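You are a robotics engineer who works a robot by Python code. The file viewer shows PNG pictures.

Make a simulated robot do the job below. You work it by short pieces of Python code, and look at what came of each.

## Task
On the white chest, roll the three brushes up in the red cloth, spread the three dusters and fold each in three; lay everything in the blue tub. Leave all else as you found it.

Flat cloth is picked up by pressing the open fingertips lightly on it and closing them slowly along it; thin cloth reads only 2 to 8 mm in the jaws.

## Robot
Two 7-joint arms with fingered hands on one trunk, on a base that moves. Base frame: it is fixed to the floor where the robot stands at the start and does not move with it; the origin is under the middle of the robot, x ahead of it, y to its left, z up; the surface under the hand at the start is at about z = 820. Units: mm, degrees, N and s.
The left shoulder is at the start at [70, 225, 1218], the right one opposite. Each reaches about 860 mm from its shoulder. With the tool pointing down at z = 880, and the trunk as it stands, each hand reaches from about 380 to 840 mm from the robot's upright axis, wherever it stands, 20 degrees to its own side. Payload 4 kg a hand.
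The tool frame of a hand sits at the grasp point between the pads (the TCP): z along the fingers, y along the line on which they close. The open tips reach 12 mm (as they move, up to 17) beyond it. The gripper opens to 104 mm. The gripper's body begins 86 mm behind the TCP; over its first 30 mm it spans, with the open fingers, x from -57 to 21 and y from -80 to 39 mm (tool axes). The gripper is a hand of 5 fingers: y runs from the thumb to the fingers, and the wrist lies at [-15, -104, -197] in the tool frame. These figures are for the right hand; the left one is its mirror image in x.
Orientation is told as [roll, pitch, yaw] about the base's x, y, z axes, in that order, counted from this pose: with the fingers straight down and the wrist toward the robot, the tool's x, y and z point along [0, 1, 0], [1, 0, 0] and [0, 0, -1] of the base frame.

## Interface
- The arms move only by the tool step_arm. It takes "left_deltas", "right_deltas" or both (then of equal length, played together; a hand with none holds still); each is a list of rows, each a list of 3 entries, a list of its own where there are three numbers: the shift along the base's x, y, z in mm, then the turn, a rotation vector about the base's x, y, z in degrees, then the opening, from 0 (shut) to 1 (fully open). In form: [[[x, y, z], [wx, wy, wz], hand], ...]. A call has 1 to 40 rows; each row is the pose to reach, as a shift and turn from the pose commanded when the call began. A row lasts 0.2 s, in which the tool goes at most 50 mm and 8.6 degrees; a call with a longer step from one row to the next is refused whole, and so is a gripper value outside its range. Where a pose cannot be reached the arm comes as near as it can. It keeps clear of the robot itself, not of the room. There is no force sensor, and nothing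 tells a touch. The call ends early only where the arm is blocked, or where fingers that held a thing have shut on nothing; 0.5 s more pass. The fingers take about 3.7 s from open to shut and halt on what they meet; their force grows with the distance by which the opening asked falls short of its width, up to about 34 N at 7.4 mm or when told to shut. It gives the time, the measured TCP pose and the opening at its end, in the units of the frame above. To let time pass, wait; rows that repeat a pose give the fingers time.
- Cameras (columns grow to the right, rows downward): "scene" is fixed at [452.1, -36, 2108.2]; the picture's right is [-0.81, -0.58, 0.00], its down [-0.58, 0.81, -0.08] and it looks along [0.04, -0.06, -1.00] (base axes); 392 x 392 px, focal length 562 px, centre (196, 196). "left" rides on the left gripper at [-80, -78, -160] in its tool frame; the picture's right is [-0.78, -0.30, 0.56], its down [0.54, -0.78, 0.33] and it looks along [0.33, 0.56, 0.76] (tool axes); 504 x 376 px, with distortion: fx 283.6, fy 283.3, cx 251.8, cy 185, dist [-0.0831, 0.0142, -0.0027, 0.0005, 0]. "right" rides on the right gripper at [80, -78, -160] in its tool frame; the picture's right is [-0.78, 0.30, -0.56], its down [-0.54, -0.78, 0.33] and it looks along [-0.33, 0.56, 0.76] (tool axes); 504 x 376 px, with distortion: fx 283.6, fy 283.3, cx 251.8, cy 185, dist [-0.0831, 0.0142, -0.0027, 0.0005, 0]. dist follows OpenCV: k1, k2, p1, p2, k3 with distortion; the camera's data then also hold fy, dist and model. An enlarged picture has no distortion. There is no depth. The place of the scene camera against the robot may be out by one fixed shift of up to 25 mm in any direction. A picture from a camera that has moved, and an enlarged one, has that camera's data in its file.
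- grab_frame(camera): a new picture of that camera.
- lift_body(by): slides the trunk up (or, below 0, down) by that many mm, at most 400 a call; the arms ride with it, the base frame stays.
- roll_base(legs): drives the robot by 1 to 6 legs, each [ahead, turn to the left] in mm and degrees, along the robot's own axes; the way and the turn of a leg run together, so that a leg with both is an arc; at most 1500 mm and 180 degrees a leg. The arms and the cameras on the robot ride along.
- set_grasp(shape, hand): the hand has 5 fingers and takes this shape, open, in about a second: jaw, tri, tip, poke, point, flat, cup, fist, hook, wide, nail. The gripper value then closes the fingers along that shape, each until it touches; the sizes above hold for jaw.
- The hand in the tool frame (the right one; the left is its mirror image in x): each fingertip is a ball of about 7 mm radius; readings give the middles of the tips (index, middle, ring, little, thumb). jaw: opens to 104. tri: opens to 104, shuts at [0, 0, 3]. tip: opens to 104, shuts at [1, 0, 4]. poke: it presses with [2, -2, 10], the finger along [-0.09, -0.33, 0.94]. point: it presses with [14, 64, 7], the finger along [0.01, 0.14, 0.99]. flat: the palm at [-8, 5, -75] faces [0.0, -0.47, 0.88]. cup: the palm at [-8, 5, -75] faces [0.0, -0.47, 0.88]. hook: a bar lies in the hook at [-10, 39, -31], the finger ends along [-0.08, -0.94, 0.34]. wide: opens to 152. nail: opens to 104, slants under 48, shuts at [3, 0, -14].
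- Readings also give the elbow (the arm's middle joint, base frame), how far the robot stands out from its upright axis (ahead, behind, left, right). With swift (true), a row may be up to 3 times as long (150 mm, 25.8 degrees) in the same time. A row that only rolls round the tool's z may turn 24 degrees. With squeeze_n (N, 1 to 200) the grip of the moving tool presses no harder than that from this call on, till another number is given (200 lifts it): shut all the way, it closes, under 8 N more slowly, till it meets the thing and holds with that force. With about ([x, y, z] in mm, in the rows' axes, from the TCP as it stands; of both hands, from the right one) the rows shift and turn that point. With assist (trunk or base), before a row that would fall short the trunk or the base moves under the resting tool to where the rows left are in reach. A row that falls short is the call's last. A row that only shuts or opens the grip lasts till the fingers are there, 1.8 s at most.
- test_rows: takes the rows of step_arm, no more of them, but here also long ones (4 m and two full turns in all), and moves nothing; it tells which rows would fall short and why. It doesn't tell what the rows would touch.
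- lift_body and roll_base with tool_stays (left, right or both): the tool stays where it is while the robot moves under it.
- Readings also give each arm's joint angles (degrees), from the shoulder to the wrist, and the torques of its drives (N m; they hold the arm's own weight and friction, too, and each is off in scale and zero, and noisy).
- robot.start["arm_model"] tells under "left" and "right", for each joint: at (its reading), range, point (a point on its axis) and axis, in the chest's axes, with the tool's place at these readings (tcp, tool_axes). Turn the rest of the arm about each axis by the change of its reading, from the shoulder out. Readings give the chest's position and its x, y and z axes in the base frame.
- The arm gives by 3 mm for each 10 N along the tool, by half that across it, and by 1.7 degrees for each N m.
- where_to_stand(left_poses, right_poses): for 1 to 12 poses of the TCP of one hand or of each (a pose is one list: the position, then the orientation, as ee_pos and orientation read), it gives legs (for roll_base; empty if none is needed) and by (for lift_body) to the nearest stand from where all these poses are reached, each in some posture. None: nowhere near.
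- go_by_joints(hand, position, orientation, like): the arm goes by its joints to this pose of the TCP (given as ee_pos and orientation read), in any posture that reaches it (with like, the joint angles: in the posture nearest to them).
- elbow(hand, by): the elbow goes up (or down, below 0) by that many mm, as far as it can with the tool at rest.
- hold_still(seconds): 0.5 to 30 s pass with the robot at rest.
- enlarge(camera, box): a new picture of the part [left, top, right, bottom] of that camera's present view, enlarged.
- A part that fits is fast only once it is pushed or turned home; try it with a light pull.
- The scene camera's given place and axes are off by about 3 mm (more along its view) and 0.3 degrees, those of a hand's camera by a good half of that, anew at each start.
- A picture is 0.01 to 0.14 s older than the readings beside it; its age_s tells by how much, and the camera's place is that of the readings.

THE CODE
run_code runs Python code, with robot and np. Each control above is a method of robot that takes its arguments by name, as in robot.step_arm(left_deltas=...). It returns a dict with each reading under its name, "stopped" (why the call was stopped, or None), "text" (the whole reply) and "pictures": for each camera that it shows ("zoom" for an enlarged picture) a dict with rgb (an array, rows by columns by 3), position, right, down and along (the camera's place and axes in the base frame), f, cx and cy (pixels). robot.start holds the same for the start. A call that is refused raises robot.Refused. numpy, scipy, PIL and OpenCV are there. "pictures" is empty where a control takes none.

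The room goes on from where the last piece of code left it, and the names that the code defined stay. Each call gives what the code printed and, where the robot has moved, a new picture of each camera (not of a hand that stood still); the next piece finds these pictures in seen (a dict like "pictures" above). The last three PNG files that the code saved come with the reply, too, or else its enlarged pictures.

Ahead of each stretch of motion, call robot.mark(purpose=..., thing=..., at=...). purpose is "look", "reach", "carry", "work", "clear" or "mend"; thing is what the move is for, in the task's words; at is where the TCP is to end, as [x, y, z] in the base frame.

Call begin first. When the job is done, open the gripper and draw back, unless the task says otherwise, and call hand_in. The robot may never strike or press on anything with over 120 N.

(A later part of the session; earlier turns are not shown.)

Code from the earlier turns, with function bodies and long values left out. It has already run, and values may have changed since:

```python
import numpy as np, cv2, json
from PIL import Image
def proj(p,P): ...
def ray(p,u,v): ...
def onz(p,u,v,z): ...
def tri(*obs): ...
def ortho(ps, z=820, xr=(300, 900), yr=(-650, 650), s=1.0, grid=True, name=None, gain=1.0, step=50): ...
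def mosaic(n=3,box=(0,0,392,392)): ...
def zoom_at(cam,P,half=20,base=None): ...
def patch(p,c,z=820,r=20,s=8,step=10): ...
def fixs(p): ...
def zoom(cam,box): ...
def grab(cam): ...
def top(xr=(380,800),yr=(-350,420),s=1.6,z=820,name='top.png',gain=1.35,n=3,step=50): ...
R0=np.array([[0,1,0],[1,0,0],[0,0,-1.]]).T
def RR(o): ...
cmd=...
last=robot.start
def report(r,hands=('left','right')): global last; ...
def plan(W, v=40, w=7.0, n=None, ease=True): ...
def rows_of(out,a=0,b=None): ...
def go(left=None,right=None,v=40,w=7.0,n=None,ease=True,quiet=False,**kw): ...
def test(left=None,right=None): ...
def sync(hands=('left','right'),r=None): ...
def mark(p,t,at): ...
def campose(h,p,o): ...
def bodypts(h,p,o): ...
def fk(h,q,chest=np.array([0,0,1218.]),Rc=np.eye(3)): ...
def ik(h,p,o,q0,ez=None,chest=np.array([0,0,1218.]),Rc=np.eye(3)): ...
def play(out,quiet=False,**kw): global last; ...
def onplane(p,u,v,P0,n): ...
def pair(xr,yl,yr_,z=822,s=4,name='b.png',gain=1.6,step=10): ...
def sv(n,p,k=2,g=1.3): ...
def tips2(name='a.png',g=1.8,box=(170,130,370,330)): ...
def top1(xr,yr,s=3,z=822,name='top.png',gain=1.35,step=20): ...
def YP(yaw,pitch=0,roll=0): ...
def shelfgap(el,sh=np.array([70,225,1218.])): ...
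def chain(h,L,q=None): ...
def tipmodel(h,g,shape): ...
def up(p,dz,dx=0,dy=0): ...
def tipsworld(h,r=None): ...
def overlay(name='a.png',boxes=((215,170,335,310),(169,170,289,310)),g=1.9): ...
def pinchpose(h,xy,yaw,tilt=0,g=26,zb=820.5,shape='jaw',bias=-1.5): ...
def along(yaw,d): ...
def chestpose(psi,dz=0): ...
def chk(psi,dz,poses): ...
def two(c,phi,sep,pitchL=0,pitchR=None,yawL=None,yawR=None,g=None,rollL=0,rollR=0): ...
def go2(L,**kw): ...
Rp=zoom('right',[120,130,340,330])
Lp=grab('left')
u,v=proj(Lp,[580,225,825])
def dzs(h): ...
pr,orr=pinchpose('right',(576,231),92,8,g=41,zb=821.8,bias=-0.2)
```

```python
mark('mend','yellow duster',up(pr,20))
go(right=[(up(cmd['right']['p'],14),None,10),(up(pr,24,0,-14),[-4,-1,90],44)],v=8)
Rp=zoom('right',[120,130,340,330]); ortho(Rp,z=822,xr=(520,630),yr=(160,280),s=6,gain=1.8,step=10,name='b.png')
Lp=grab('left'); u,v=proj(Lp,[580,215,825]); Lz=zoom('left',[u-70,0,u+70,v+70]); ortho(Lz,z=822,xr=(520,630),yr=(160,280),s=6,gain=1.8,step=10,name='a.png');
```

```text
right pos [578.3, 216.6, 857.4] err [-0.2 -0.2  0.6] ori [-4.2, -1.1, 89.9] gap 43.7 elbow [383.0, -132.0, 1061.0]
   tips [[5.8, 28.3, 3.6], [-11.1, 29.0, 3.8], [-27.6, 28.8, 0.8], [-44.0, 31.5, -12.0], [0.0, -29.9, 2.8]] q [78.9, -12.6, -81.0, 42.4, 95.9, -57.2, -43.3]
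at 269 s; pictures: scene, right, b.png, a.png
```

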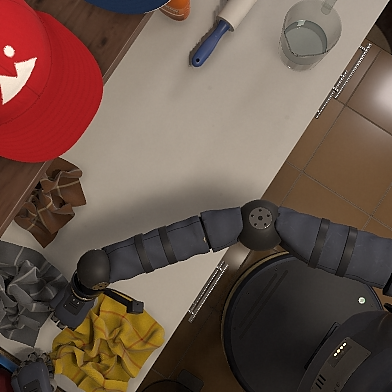

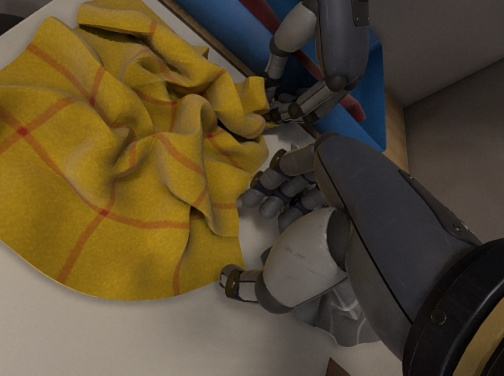

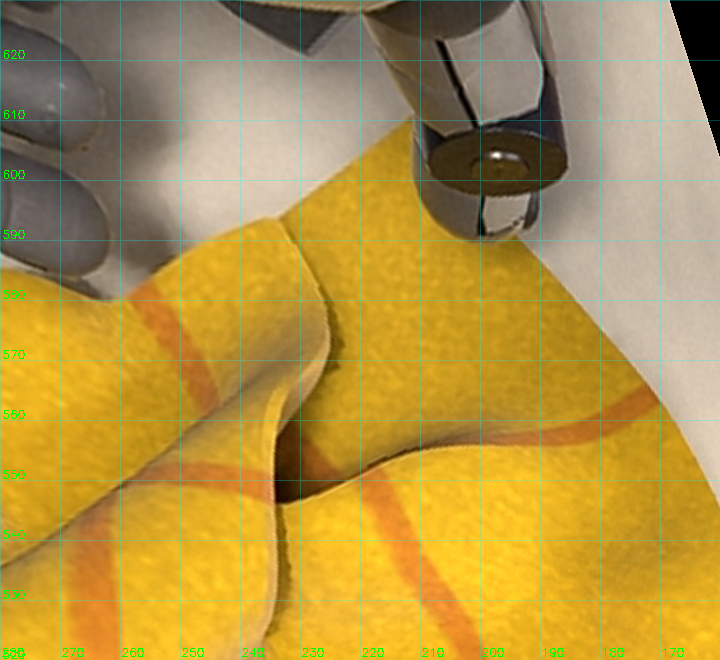

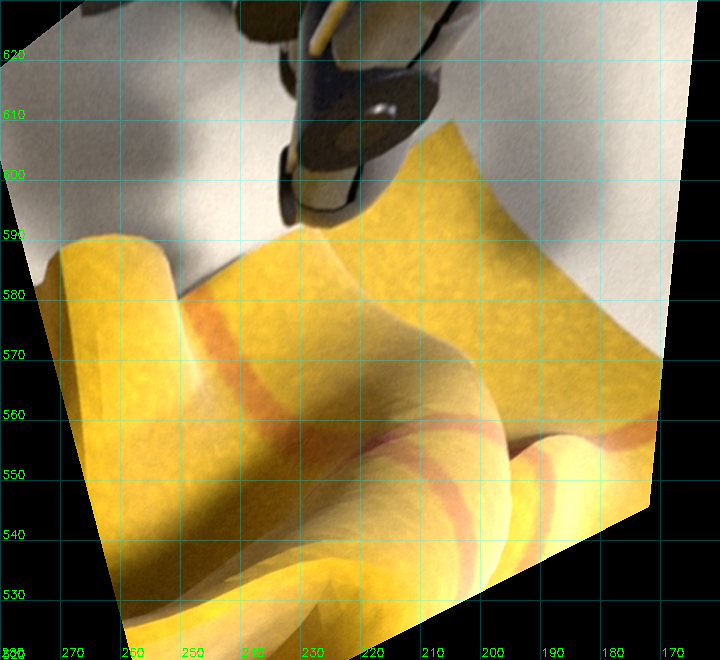

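```python
def pinch_from_thumb(h,txy,yaw,g=42,tilt=3,zb=819.3,dz=-0.7,tips=None):
    # txy: thumb centre; dz: index centre height minus thumb centre height
    s=1 if h=='right' else -1; I,T=tipmodel(h,g,'jaw'); I[2]=3.9; T[2]=2.9
    if tips is not None: I,T=np.array(tips[0]),np.array(tips[4])
    roll=-s*tilt; R=RR([roll,0,0]).as_matrix()@R0; d=R@(I-T); pitch=np.degrees(np.arctan2(d[2]-dz,d[0]))
    o=[roll,float(pitch),yaw]; R=RR(o).as_matrix()@R0
    return np.array([txy[0],txy[1],zb+7.7])-R@T,o
def sweep(P,g,n=None,fwd=0.8):
    # P: {hand:(pos,ori)}; closes with the index nearly at rest
    W={h:[(up(p,0.3)+along(o[2],(g-12)/2*fwd),[o[0],o[1]-0.5,o[2]],12)] for h,(p,o) in P.items()}
    go(**W,n=n or int((g-12)/2.8),ease=False,squeeze_n=26,quiet=True)
    W={h:[(up(p,1.5)+along(o[2],(g-6)/2*fwd),[o[0],o[1]-0.5,o[2]],0)] for h,(p,o) in P.items()}
    return go(**W,n=4,ease=False,squeeze_n=14)
pr,orr=pinch_from_thumb('right',(586,184),96,g=43.7,tilt=6,dz=0.3,tips=last['right_fingertips']); print(pr,orr,chk(0,-100,{'right':[(pr,orr)]}))
go(right=[(up(pr,12),orr,None),(pr,orr,None)],v=6); print(tipsworld('right')[[0,4]].round(1))
mark('work','yellow duster',pr)
sweep({'right':(pr,orr)},44)
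overlay('a.png',boxes=((200,140,370,330),(134,140,304,330)))
```

```text
[582.59336599 213.61195755 830.6574328 ] [-6, -1.674964107937945, 96] [('r', [76, -15, -79, 36, 98, -58, -56], 0.0, [376, -122, 1046])]
right pos [582.1, 214.0, 833.6] err [-0.5  0.4  2.9] ori [-6.1, -1.8, 95.8] gap 43.7 elbow [377.0, -124.0, 1046.0]
   tips [[5.5, 27.9, 3.8], [-11.1, 29.0, 3.8], [-27.6, 28.8, 0.8], [-44.0, 31.5, -12.0], [0.0, -29.9, 2.8]] q [76.0, -14.2, -78.9, 37.2, 97.3, -57.9, -55.5]
[[574.2 241.4 830.1]
 [585.4 184.4 829.9]]
right pos [581.1, 228.3, 833.9] err [ 0.1 -0.4  1.7] ori [-6.1, -2.0, 96.3] gap 5.8 elbow [370.0, -104.0, 1049.0]
   tips [[6.0, 9.3, 4.3], [-9.3, 8.7, 2.2], [-28.0, 6.2, 0.2], [-43.3, 6.6, -12.2], [-0.5, -4.9, 0.9]] q [76.2, -17.9, -77.8, 31.8, 97.6, -58.4, -58.1]
left [[569.1 364.3 830.6]
 [576.1 379.  833. ]
 [561.1 375.5 832.8]]
right [[574.6 237.1 829.3]
 [589.6 238.  833. ]
 [582.2 223.5 832.9]]
at 274 s; pictures: scene, right, a.png
```

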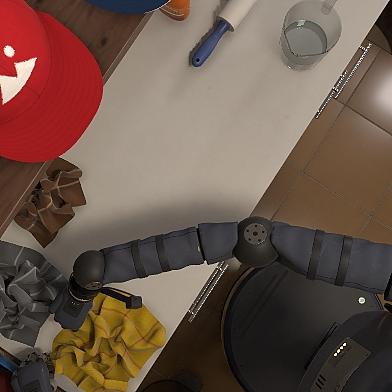

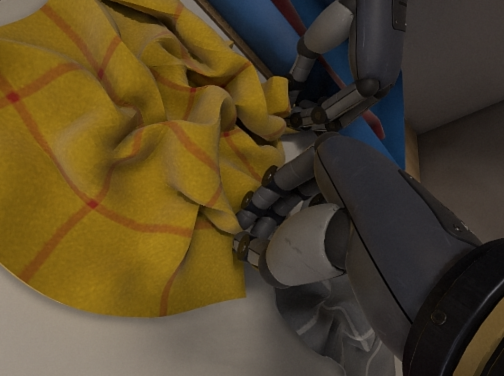

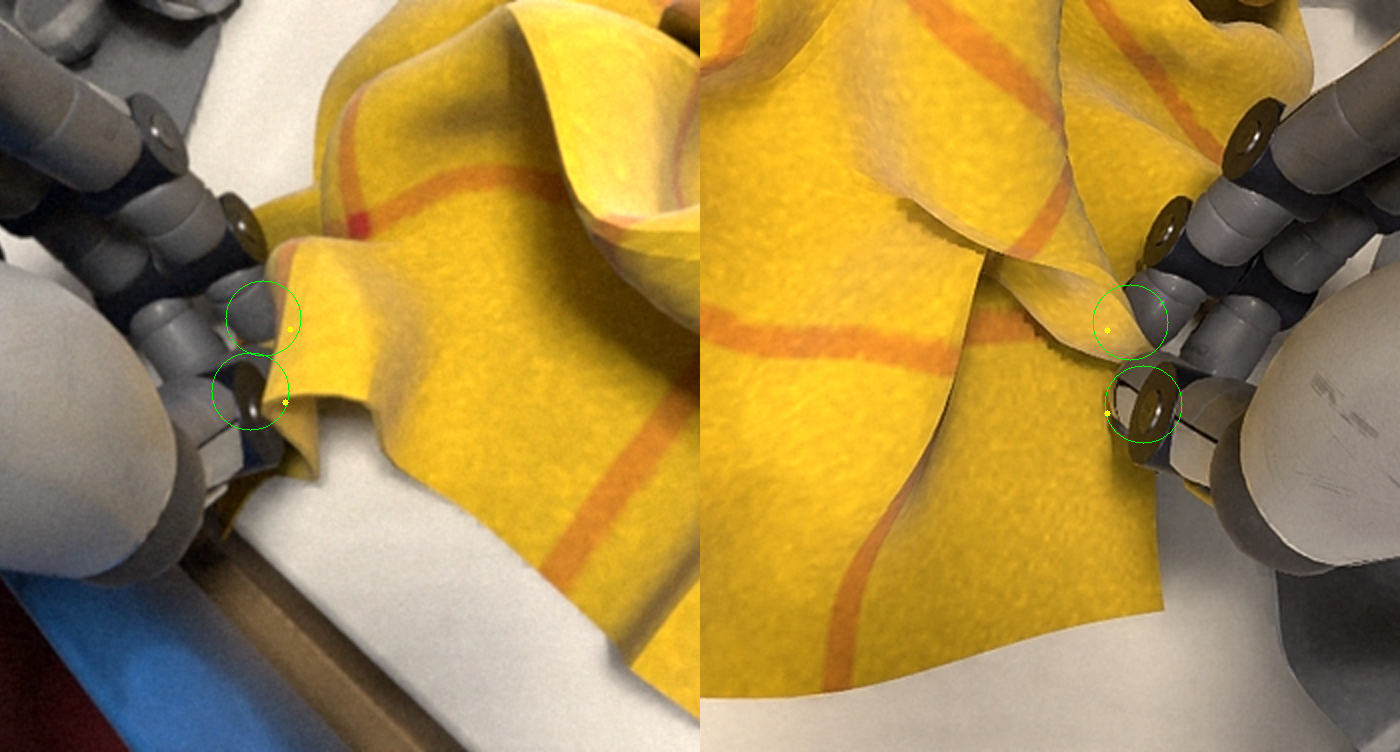

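```python
WL=[([560,368,870],[2,-3,-29],None),([545,270,960],[0,-12,-38],None),([500,125,1110],[0,-38,-48],None)]
WR=[([575,215,870],[-5,-3,88],None),([550,85,960],[0,-12,65],None),([500,-85,1110],[0,-38,48],None)]
for row in chk(0,-100,{'left':[w[:2] for w in WL],'right':[w[:2] for w in WR]}): print(row)
t=test(left=WL,right=WR)
if 'every row' in t['text']:
    mark('work','yellow duster',WL[-1][0])
    go(left=WL,right=WR,v=[10,22,28],w=6)
    sv('a.png',grab('left'),k=2,g=1.7); sv('b.png',grab('right'),k=2,g=1.7)
```

```text
('l', [27, 51, -8, 99, 65, -76, -16], 0.0, [183, 479, 939])
('l', [34, 47, -9, 110, 70, -81, -9], 0.0, [214, 465, 943])
('l', [44, 35, -8, 127, 70, -75, 5], 0.0, [273, 413, 936])
('r', [79, -10, -80, 49, 93, -55, -38], 0.0, [387, -151, 1059])
('r', [78, 21, -72, 94, 76, -55, 5], 0.0, [379, -327, 1061])
('r', [73, 59, -52, 128, 69, -43, 27], 0.0, [247, -501, 1077])
every row is in reach
left fingertips at the last pose, as now bent (base frame): [[503.0, 113.0, 1113.0], [514.0, 125.0, 1113.0], [524.0, 140.0, 1113.0], [532.0, 153.0, 1127.0], [499.0, 126.0, 1108.0]]
right fingertips at the last pose, as now bent (base frame): [[502.0, -74.0, 1112.0], [513.0, -85.0, 1113.0], [524.0, -101.0, 1114.0], [531.0, -116.0, 1124.0], [498.0, -88.0, 1106.0]]
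left pos [500.2, 124.3, 1110.6] err [ 0.2 -0.7  0.6] ori [0.0, -38.1, -48.3] gap 0.0 elbow [272.0, 414.0, 938.0]
   tips [[-7.7, 8.7, 5.1], [11.3, 6.9, 4.1], [27.3, 1.7, 0.7], [43.0, 6.8, -13.2], [-0.2, -2.2, 1.7]] q [44.3, 35.2, -8.1, 126.7, 70.2, -74.3, 5.1]
right pos [500.3, -84.9, 1109.8] err [ 0.3  0.1 -0.2] ori [0.1, -37.9, 48.0] gap 3.4 elbow [236.0, -511.0, 1117.0]
   tips [[7.1, 9.3, 3.4], [-11.3, 8.0, 3.0], [-28.1, 4.1, 0.3], [-43.7, 5.5, -12.2], [-1.4, -4.4, 0.7]] q [87.1, 63.5, -69.2, 128.2, 69.1, -35.0, 31.4]
at 281 s; pictures: scene, right, left, a.png, b.png
```

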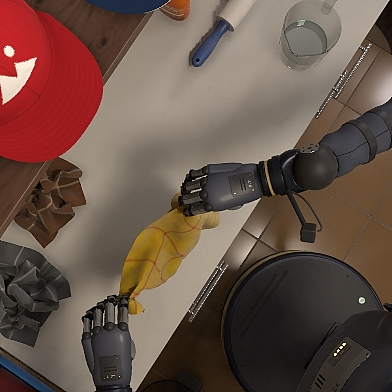

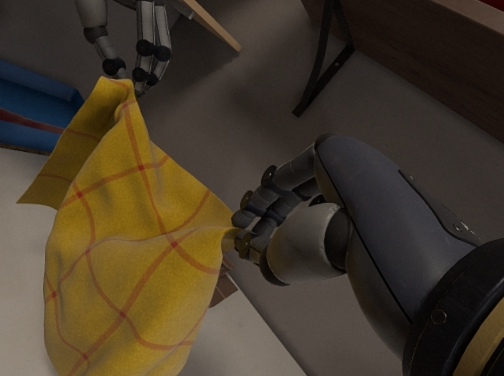

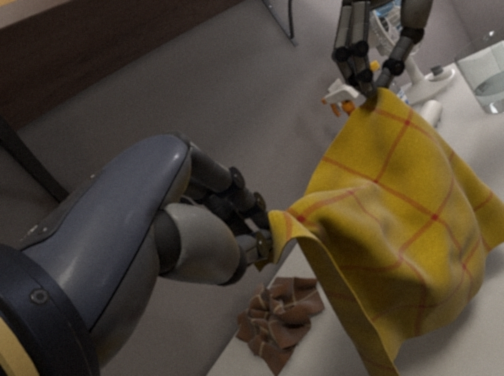

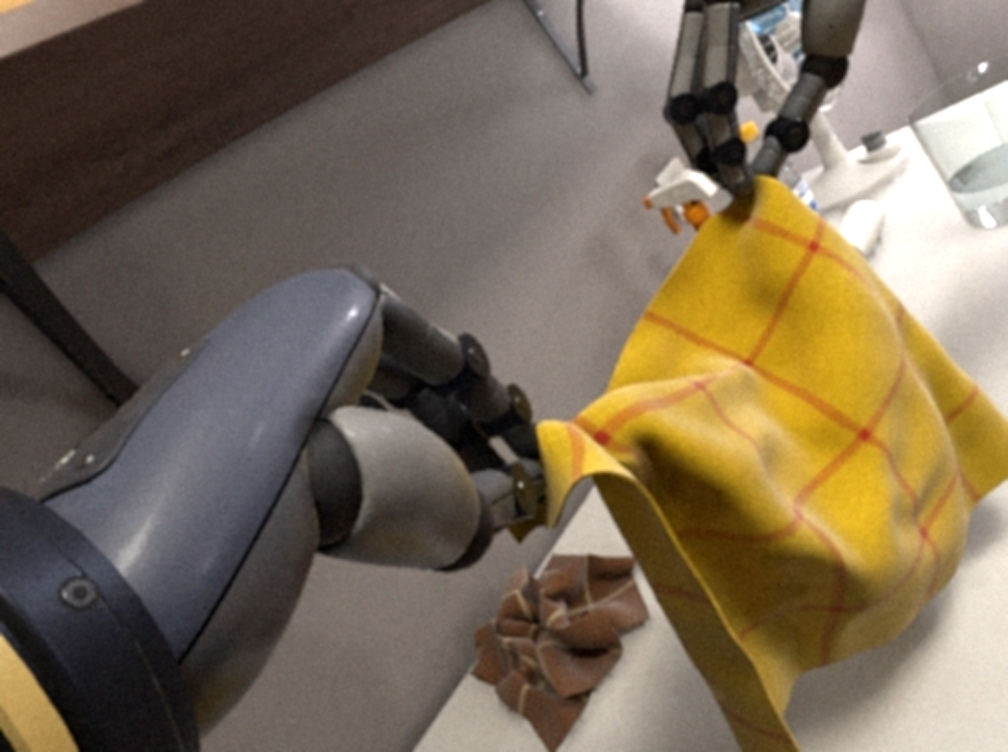

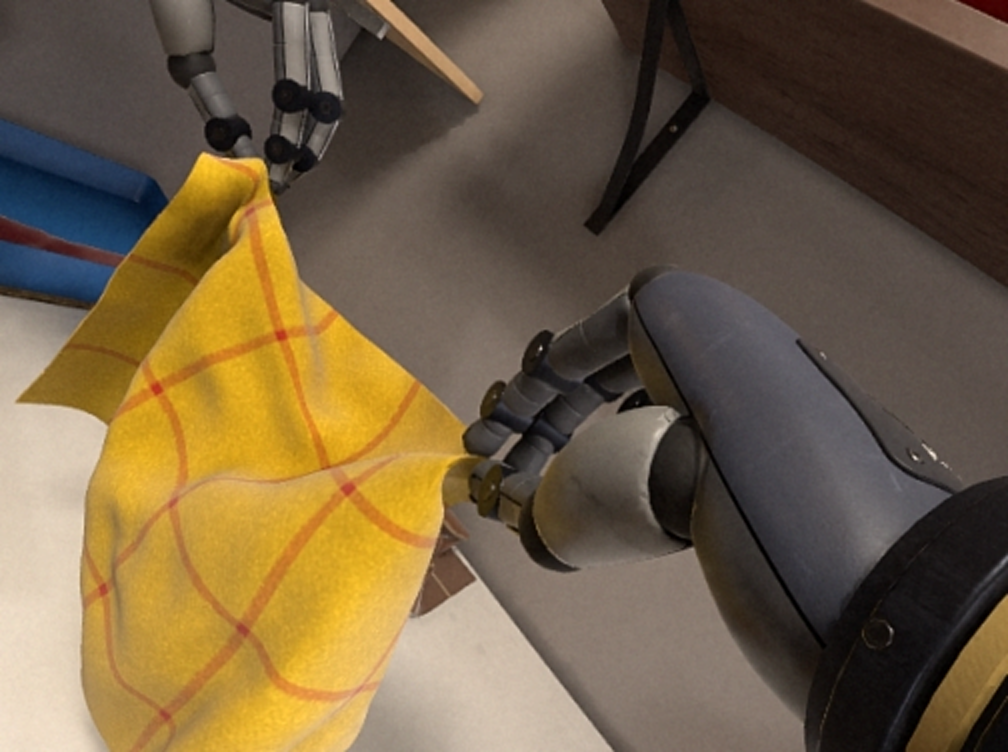

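```python
HL=grab('left'); HR=grab('right')
def T2(a,b,k=2): X,e=tri((HL,a[0]/k,a[1]/k),(HR,b[0]/k,b[1]/k)); print(X.round(),e); return X
B_=T2((748,362),(348,489)); C_=T2((865,435),(243,631)); D_=T2((603,438),(253,210)); E_=T2((700,383),(281,336)); F_=T2((797,517),(157,388)); G_=T2((927,533),(165,716)); H_=T2((645,315),(418,381))
print(np.linalg.norm(B_-C_),np.linalg.norm(C_-G_),np.linalg.norm(B_-E_),np.linalg.norm(D_-E_),np.linalg.norm(B_-H_))
sv('a.png',zoom('scene',[90,180,240,330]),k=2.5,g=1.4); sv('b.png',zoom('left',[230,170,340,290]),k=2,g=1.7)
```

```text
[ 525.  -26. 1035.] [2.5, 2.5]
[500. -45. 960.] [3.2, 3.2]
[ 492.   95. 1100.] [2.7, 2.7]
[ 498.   35. 1072.] [1.2, 1.2]
[ 473.   58. 1015.] [1.3, 1.3]
[496. -41. 879.] [4.5, 4.5]
[ 546.   -7. 1089.] [1.1, 1.1]
81.60500224259937 80.60308405463239 76.53696583719076 66.10716409055746 61.05854148352783
at 287 s; pictures: a.png, b.png
```

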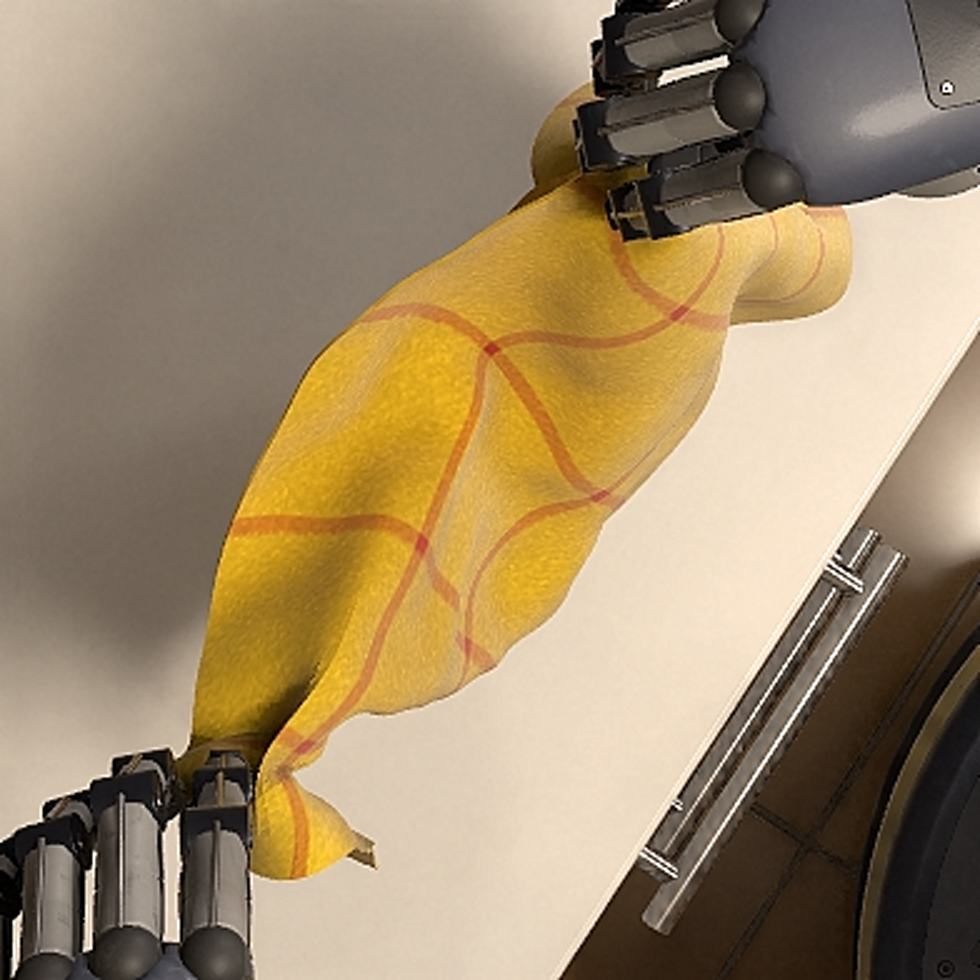

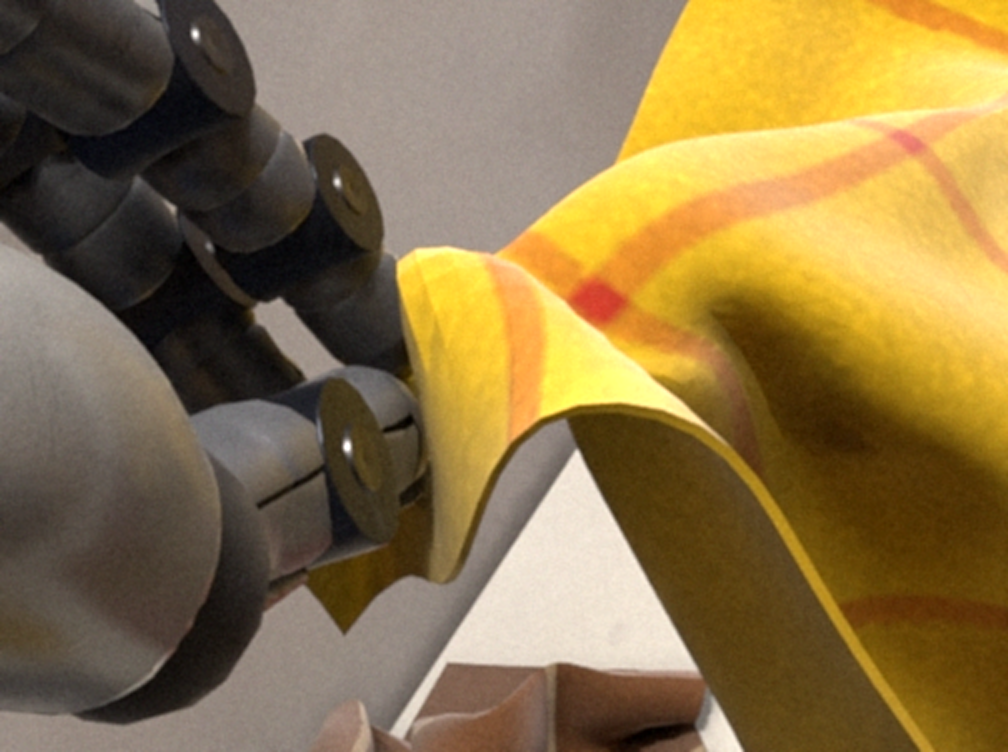

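```python
WL=[([490,75,1168],[0,-40,-52],None)]; WR=[([490,-163,1168],[0,-40,52],None)]
t=test(left=WL,right=WR)
mark('work','yellow duster',WL[-1][0])
go(left=WL,right=WR,v=18)
sv('a.png',grab('left'),k=2,g=1.7); sv('b.png',grab('right'),k=2,g=1.7); sv('c.png',zoom('scene',[110,140,290,320]),k=2.5,g=1.4)
```

```text
every row is in reach
left fingertips at the last pose, as now bent (base frame): [[491.0, 62.0, 1170.0], [504.0, 75.0, 1170.0], [513.0, 91.0, 1170.0], [522.0, 103.0, 1183.0], [489.0, 75.0, 1165.0]]
right fingertips at the last pose, as now bent (base frame): [[491.0, -151.0, 1171.0], [504.0, -164.0, 1171.0], [514.0, -178.0, 1171.0], [522.0, -192.0, 1181.0], [489.0, -166.0, 1165.0]]
left pos [490.7, 74.7, 1168.0] err [ 0.7 -0.3  0. ] ori [-0.1, -39.9, -51.6] gap 0.0 elbow [323.0, 383.0, 978.0]
   tips [[-7.7, 8.7, 5.1], [11.3, 6.9, 4.1], [27.3, 1.7, 0.7], [43.0, 6.8, -13.2], [-0.2, -2.2, 1.7]] q [57.3, 29.3, -14.7, 124.5, 68.6, -77.7, 12.2]
right pos [490.6, -163.5, 1168.1] err [ 0.6 -0.5  0.1] ori [-0.1, -40.1, 52.3] gap 3.4 elbow [175.0, -538.0, 1128.0]
   tips [[7.1, 9.3, 3.4], [-11.3, 8.0, 3.0], [-28.1, 4.1, 0.3], [-43.7, 5.5, -12.2], [-1.4, -4.4, 0.7]] q [90.0, 74.9, -63.3, 121.0, 109.7, -35.7, -5.0]
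at 292 s; pictures: scene, right, left, a.png, b.png, c.png
```

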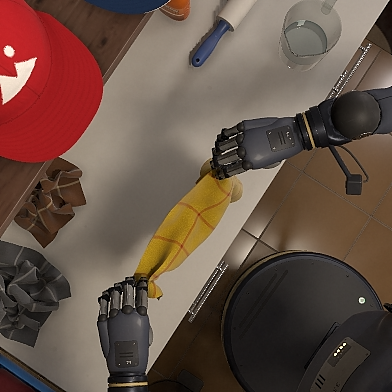

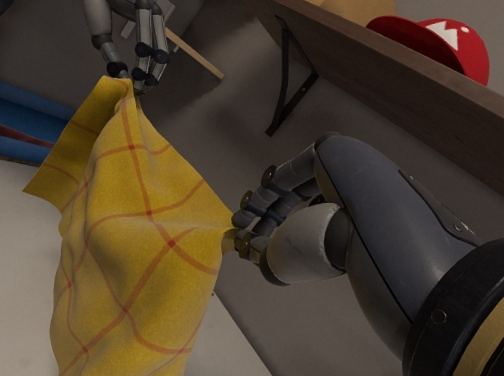

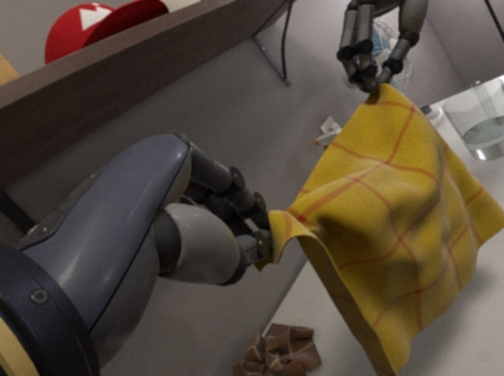

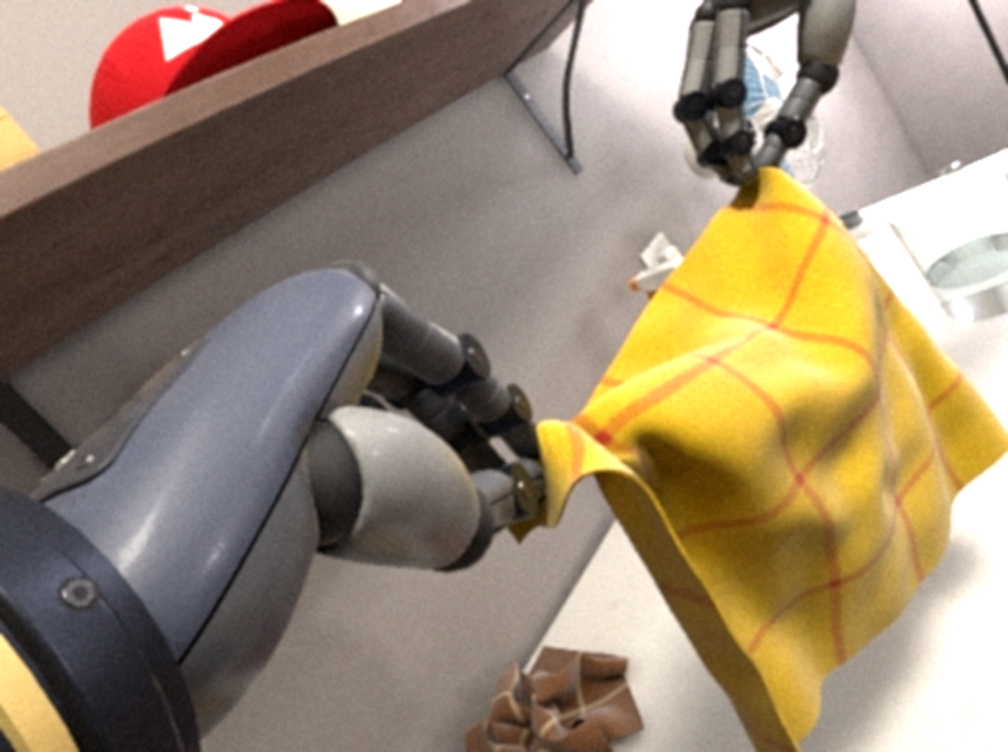

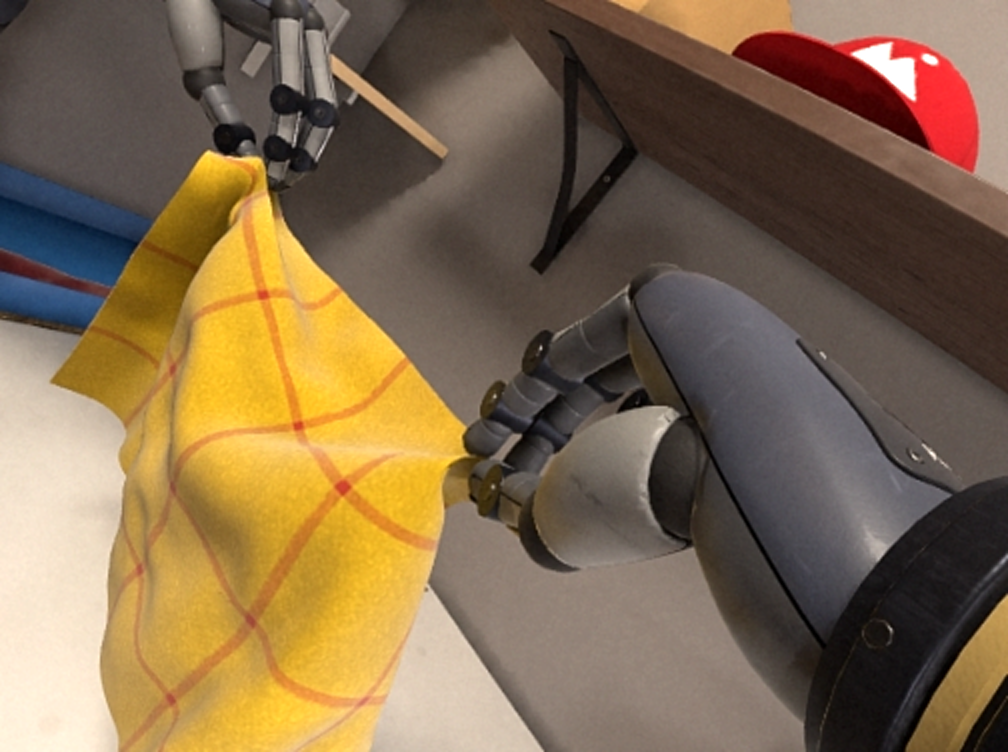

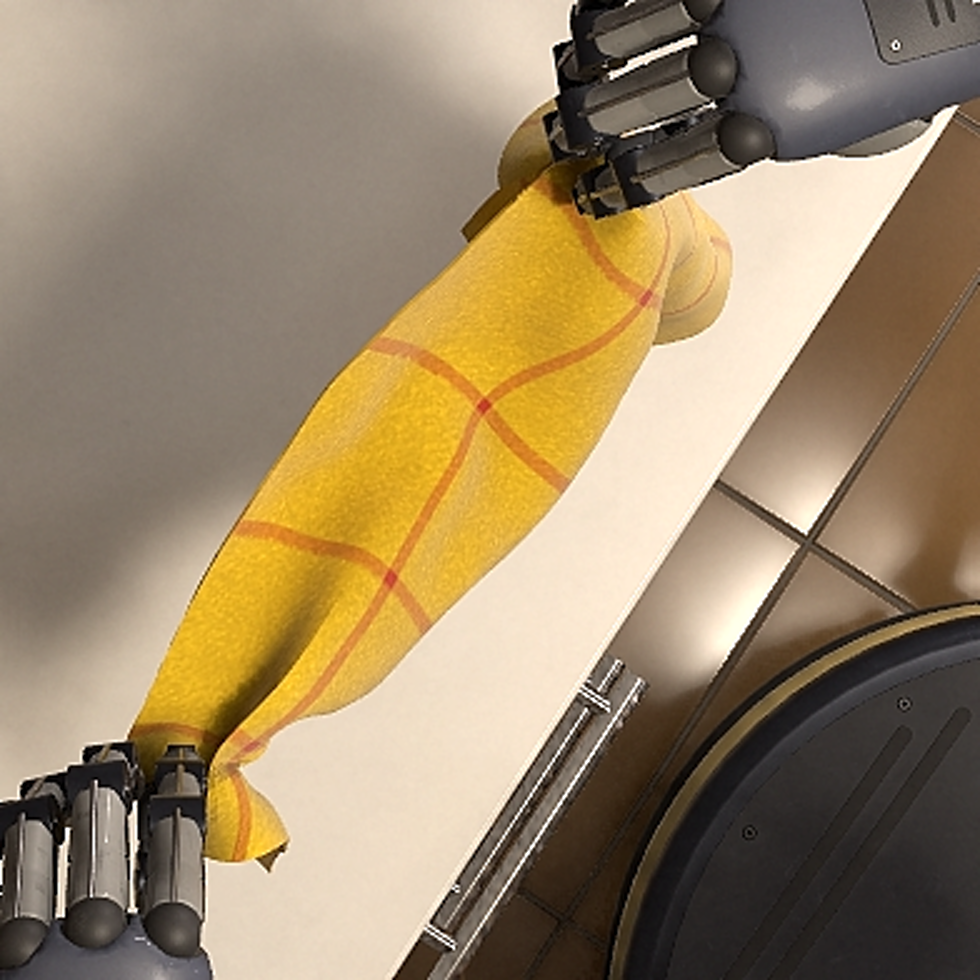

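```python
p=grab('scene'); sv('a.png',p,k=2)
top(xr=(340,920),yr=(-420,720),s=1.1,z=822,name='top.png')
a=grab('left');b=grab('right')
Image.fromarray(np.clip(np.hstack([a['rgb'],b['rgb']])*1.5,0,255).astype(np.uint8)).save('b.png')
```

```text
at 293 s; pictures: a.png, top.png, b.png
```

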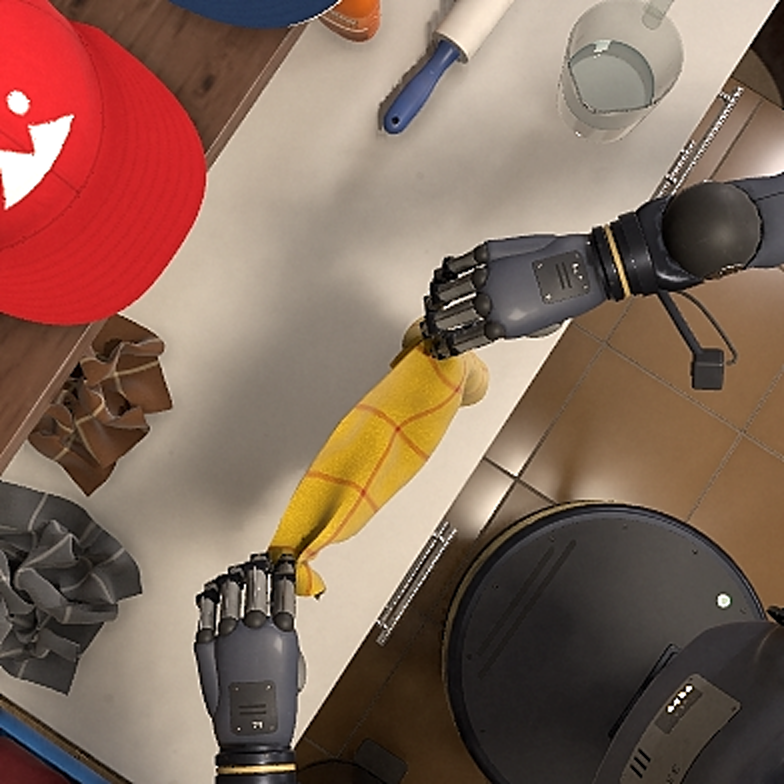

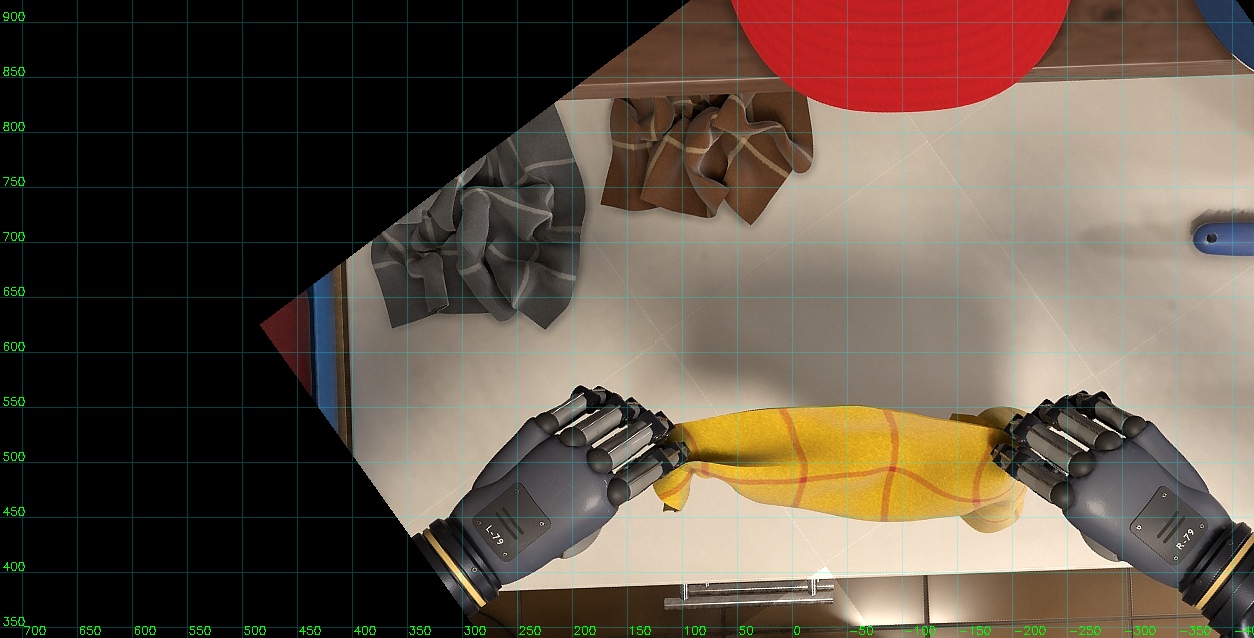

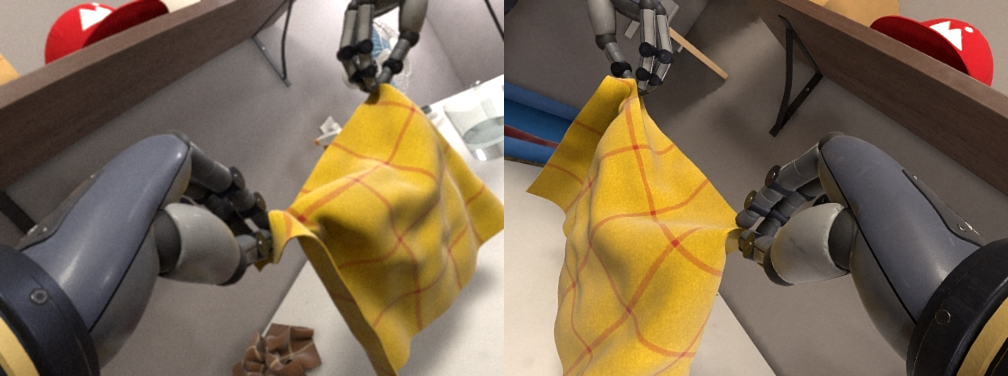

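```python
sv('a.png',zoom('left',(220,50,504,376)),k=2,g=1.3)
sv('b.png',zoom('right',(0,50,290,376)),k=2,g=1.3)
sv('c.png',zoom('scene',(110,130,270,320)),k=2,g=1.3)
```

```text
at 293 s; pictures: a.png, b.png, c.png
```

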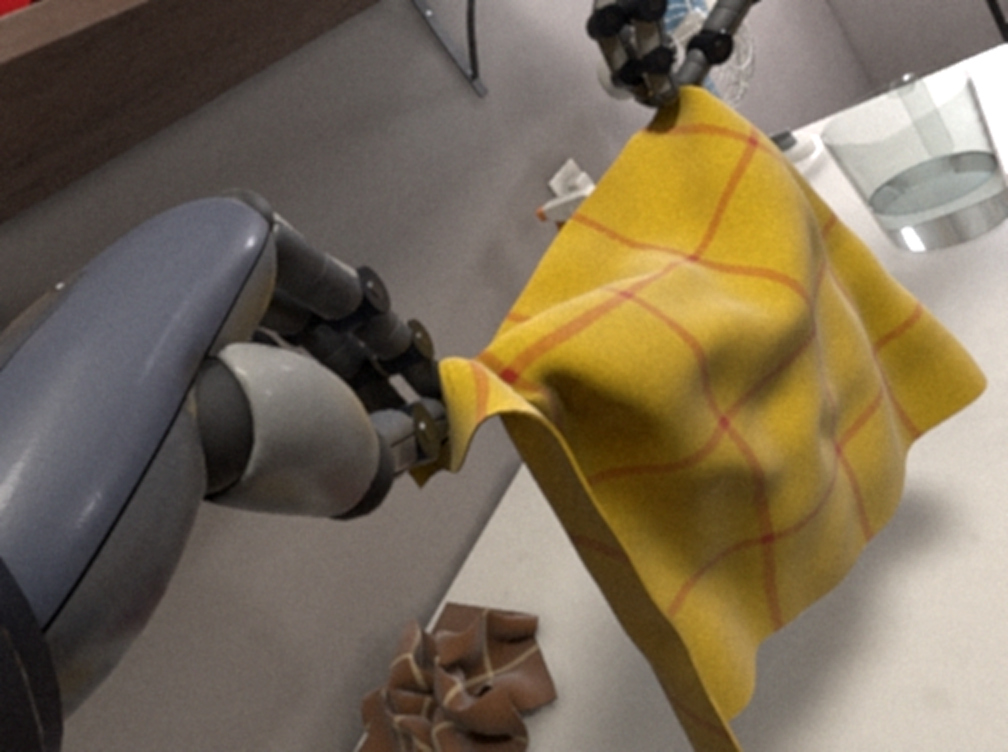

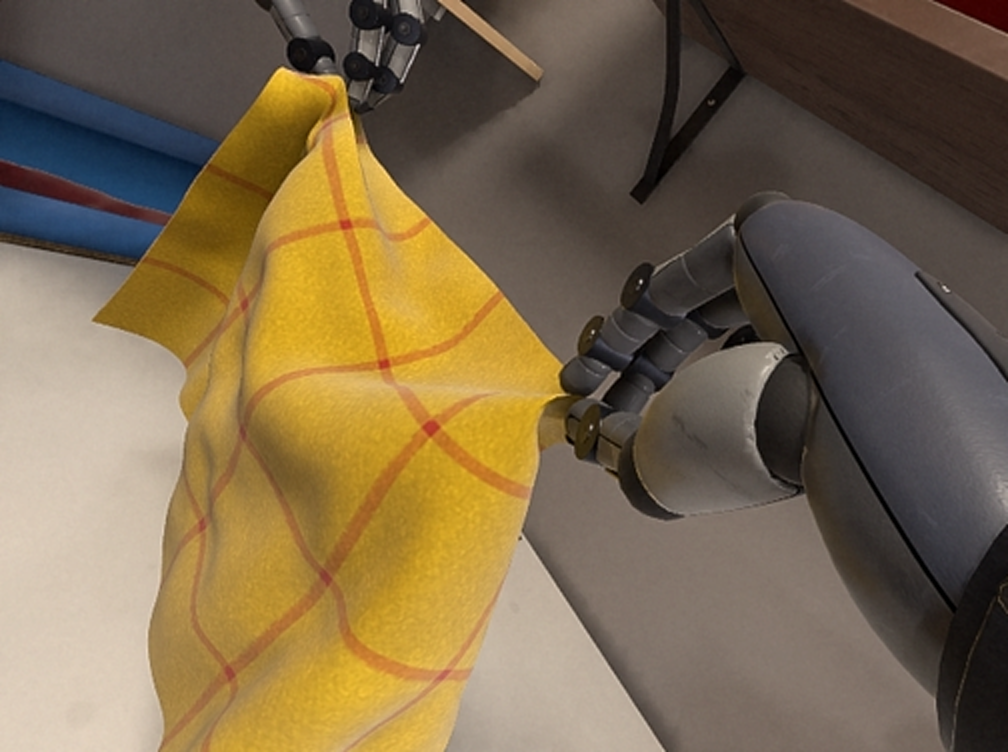

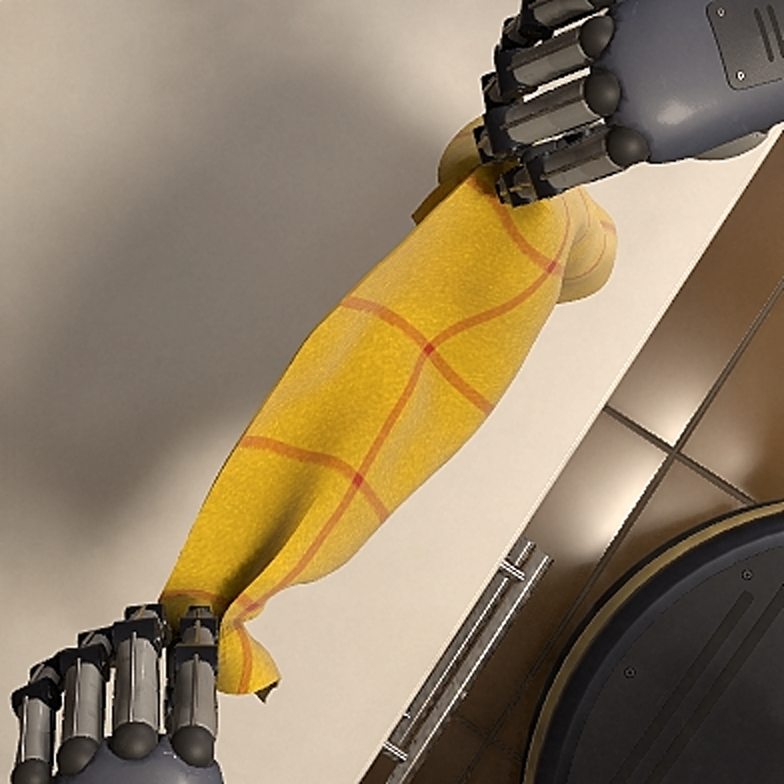

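```python
for (xl,yl,pl,yawl,xr,yr,pr,yawr,z) in [(400,-10,-30,-60,405,-252,-20,35,1160),(385,-10,-25,-60,390,-252,-10,25,1160)]:
    test(left=[((xl,yl,z),[0,pl,yawl],None),((440,yl,1000),[0,pl,yawl],None),((600,yl,880),[0,-25,yawl],None),((730,yl,840),[0,-25,-50],None)],
         right=[((xr,yr,z),[0,pr,yawr],None),((445,yr,1000),[0,pr,yawr],None),((605,yr,880),[0,-20,yawr],None),((735,yr,840),[0,-20,25],None)])
```

```text
every row is in reach
left fingertips at the last pose, as now bent (base frame): [[731.0, -23.0, 839.0], [744.0, -10.0, 840.0], [753.0, 6.0, 841.0], [764.0, 16.0, 855.0], [729.0, -9.0, 837.0]]
right fingertips at the last pose, as now bent (base frame): [[742.0, -242.0, 840.0], [747.0, -259.0, 840.0], [750.0, -276.0, 841.0], [755.0, -291.0, 853.0], [732.0, -255.0, 838.0]]
every row is in reach
left fingertips at the last pose, as now bent (base frame): [[731.0, -23.0, 839.0], [744.0, -10.0, 840.0], [753.0, 6.0, 841.0], [764.0, 16.0, 855.0], [729.0, -9.0, 837.0]]
right fingertips at the last pose, as now bent (base frame): [[742.0, -242.0, 840.0], [747.0, -259.0, 840.0], [750.0, -276.0, 841.0], [755.0, -291.0, 853.0], [732.0, -255.0, 838.0]]
at 293 s; pictures: scene
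```

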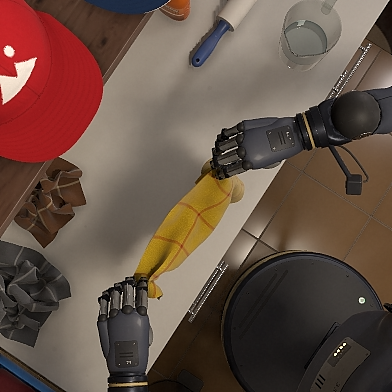

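```python
mark('work','spread the yellow duster',(400,-265,1165))
go(left=[((391,-22,1165),[0,-25,-60],None)],right=[((400,-263,1165),[0,-12,22],None)],v=22,w=5)
sv('a.png',zoom('left',(220,50,504,376)),k=2,g=1.3)
sv('b.png',zoom('right',(0,50,350,376)),k=2,g=1.3)
top1((300,600),(-400,100),s=2,z=900,name='c.png')
```

```text
left pos [390.8, -22.2, 1165.0] err [-0.2 -0.2  0. ] ori [0.1, -25.0, -60.0] gap 0.0 elbow [380.0, 314.0, 1051.0]
   tips [[-7.0, 9.9, 5.5], [11.3, 6.9, 4.1], [27.3, 1.7, 0.7], [43.0, 6.8, -13.2], [-0.2, -2.2, 1.7]] q [74.5, 17.1, -30.0, 128.2, 70.5, -93.6, 31.1]
right pos [400.4, -263.6, 1164.7] err [ 0.4 -0.6 -0.3] ori [0.1, -12.2, 21.7] gap 3.2 elbow [142.0, -546.0, 1153.0]
   tips [[7.2, 9.6, 4.8], [-10.6, 5.7, 1.9], [-28.1, 4.1, 0.3], [-43.7, 5.5, -12.2], [-1.4, -4.4, 0.7]] q [107.6, 79.4, -58.2, 128.6, 98.6, -83.4, 33.1]
at 298 s; pictures: scene, right, left, a.png, b.png, c.png
```

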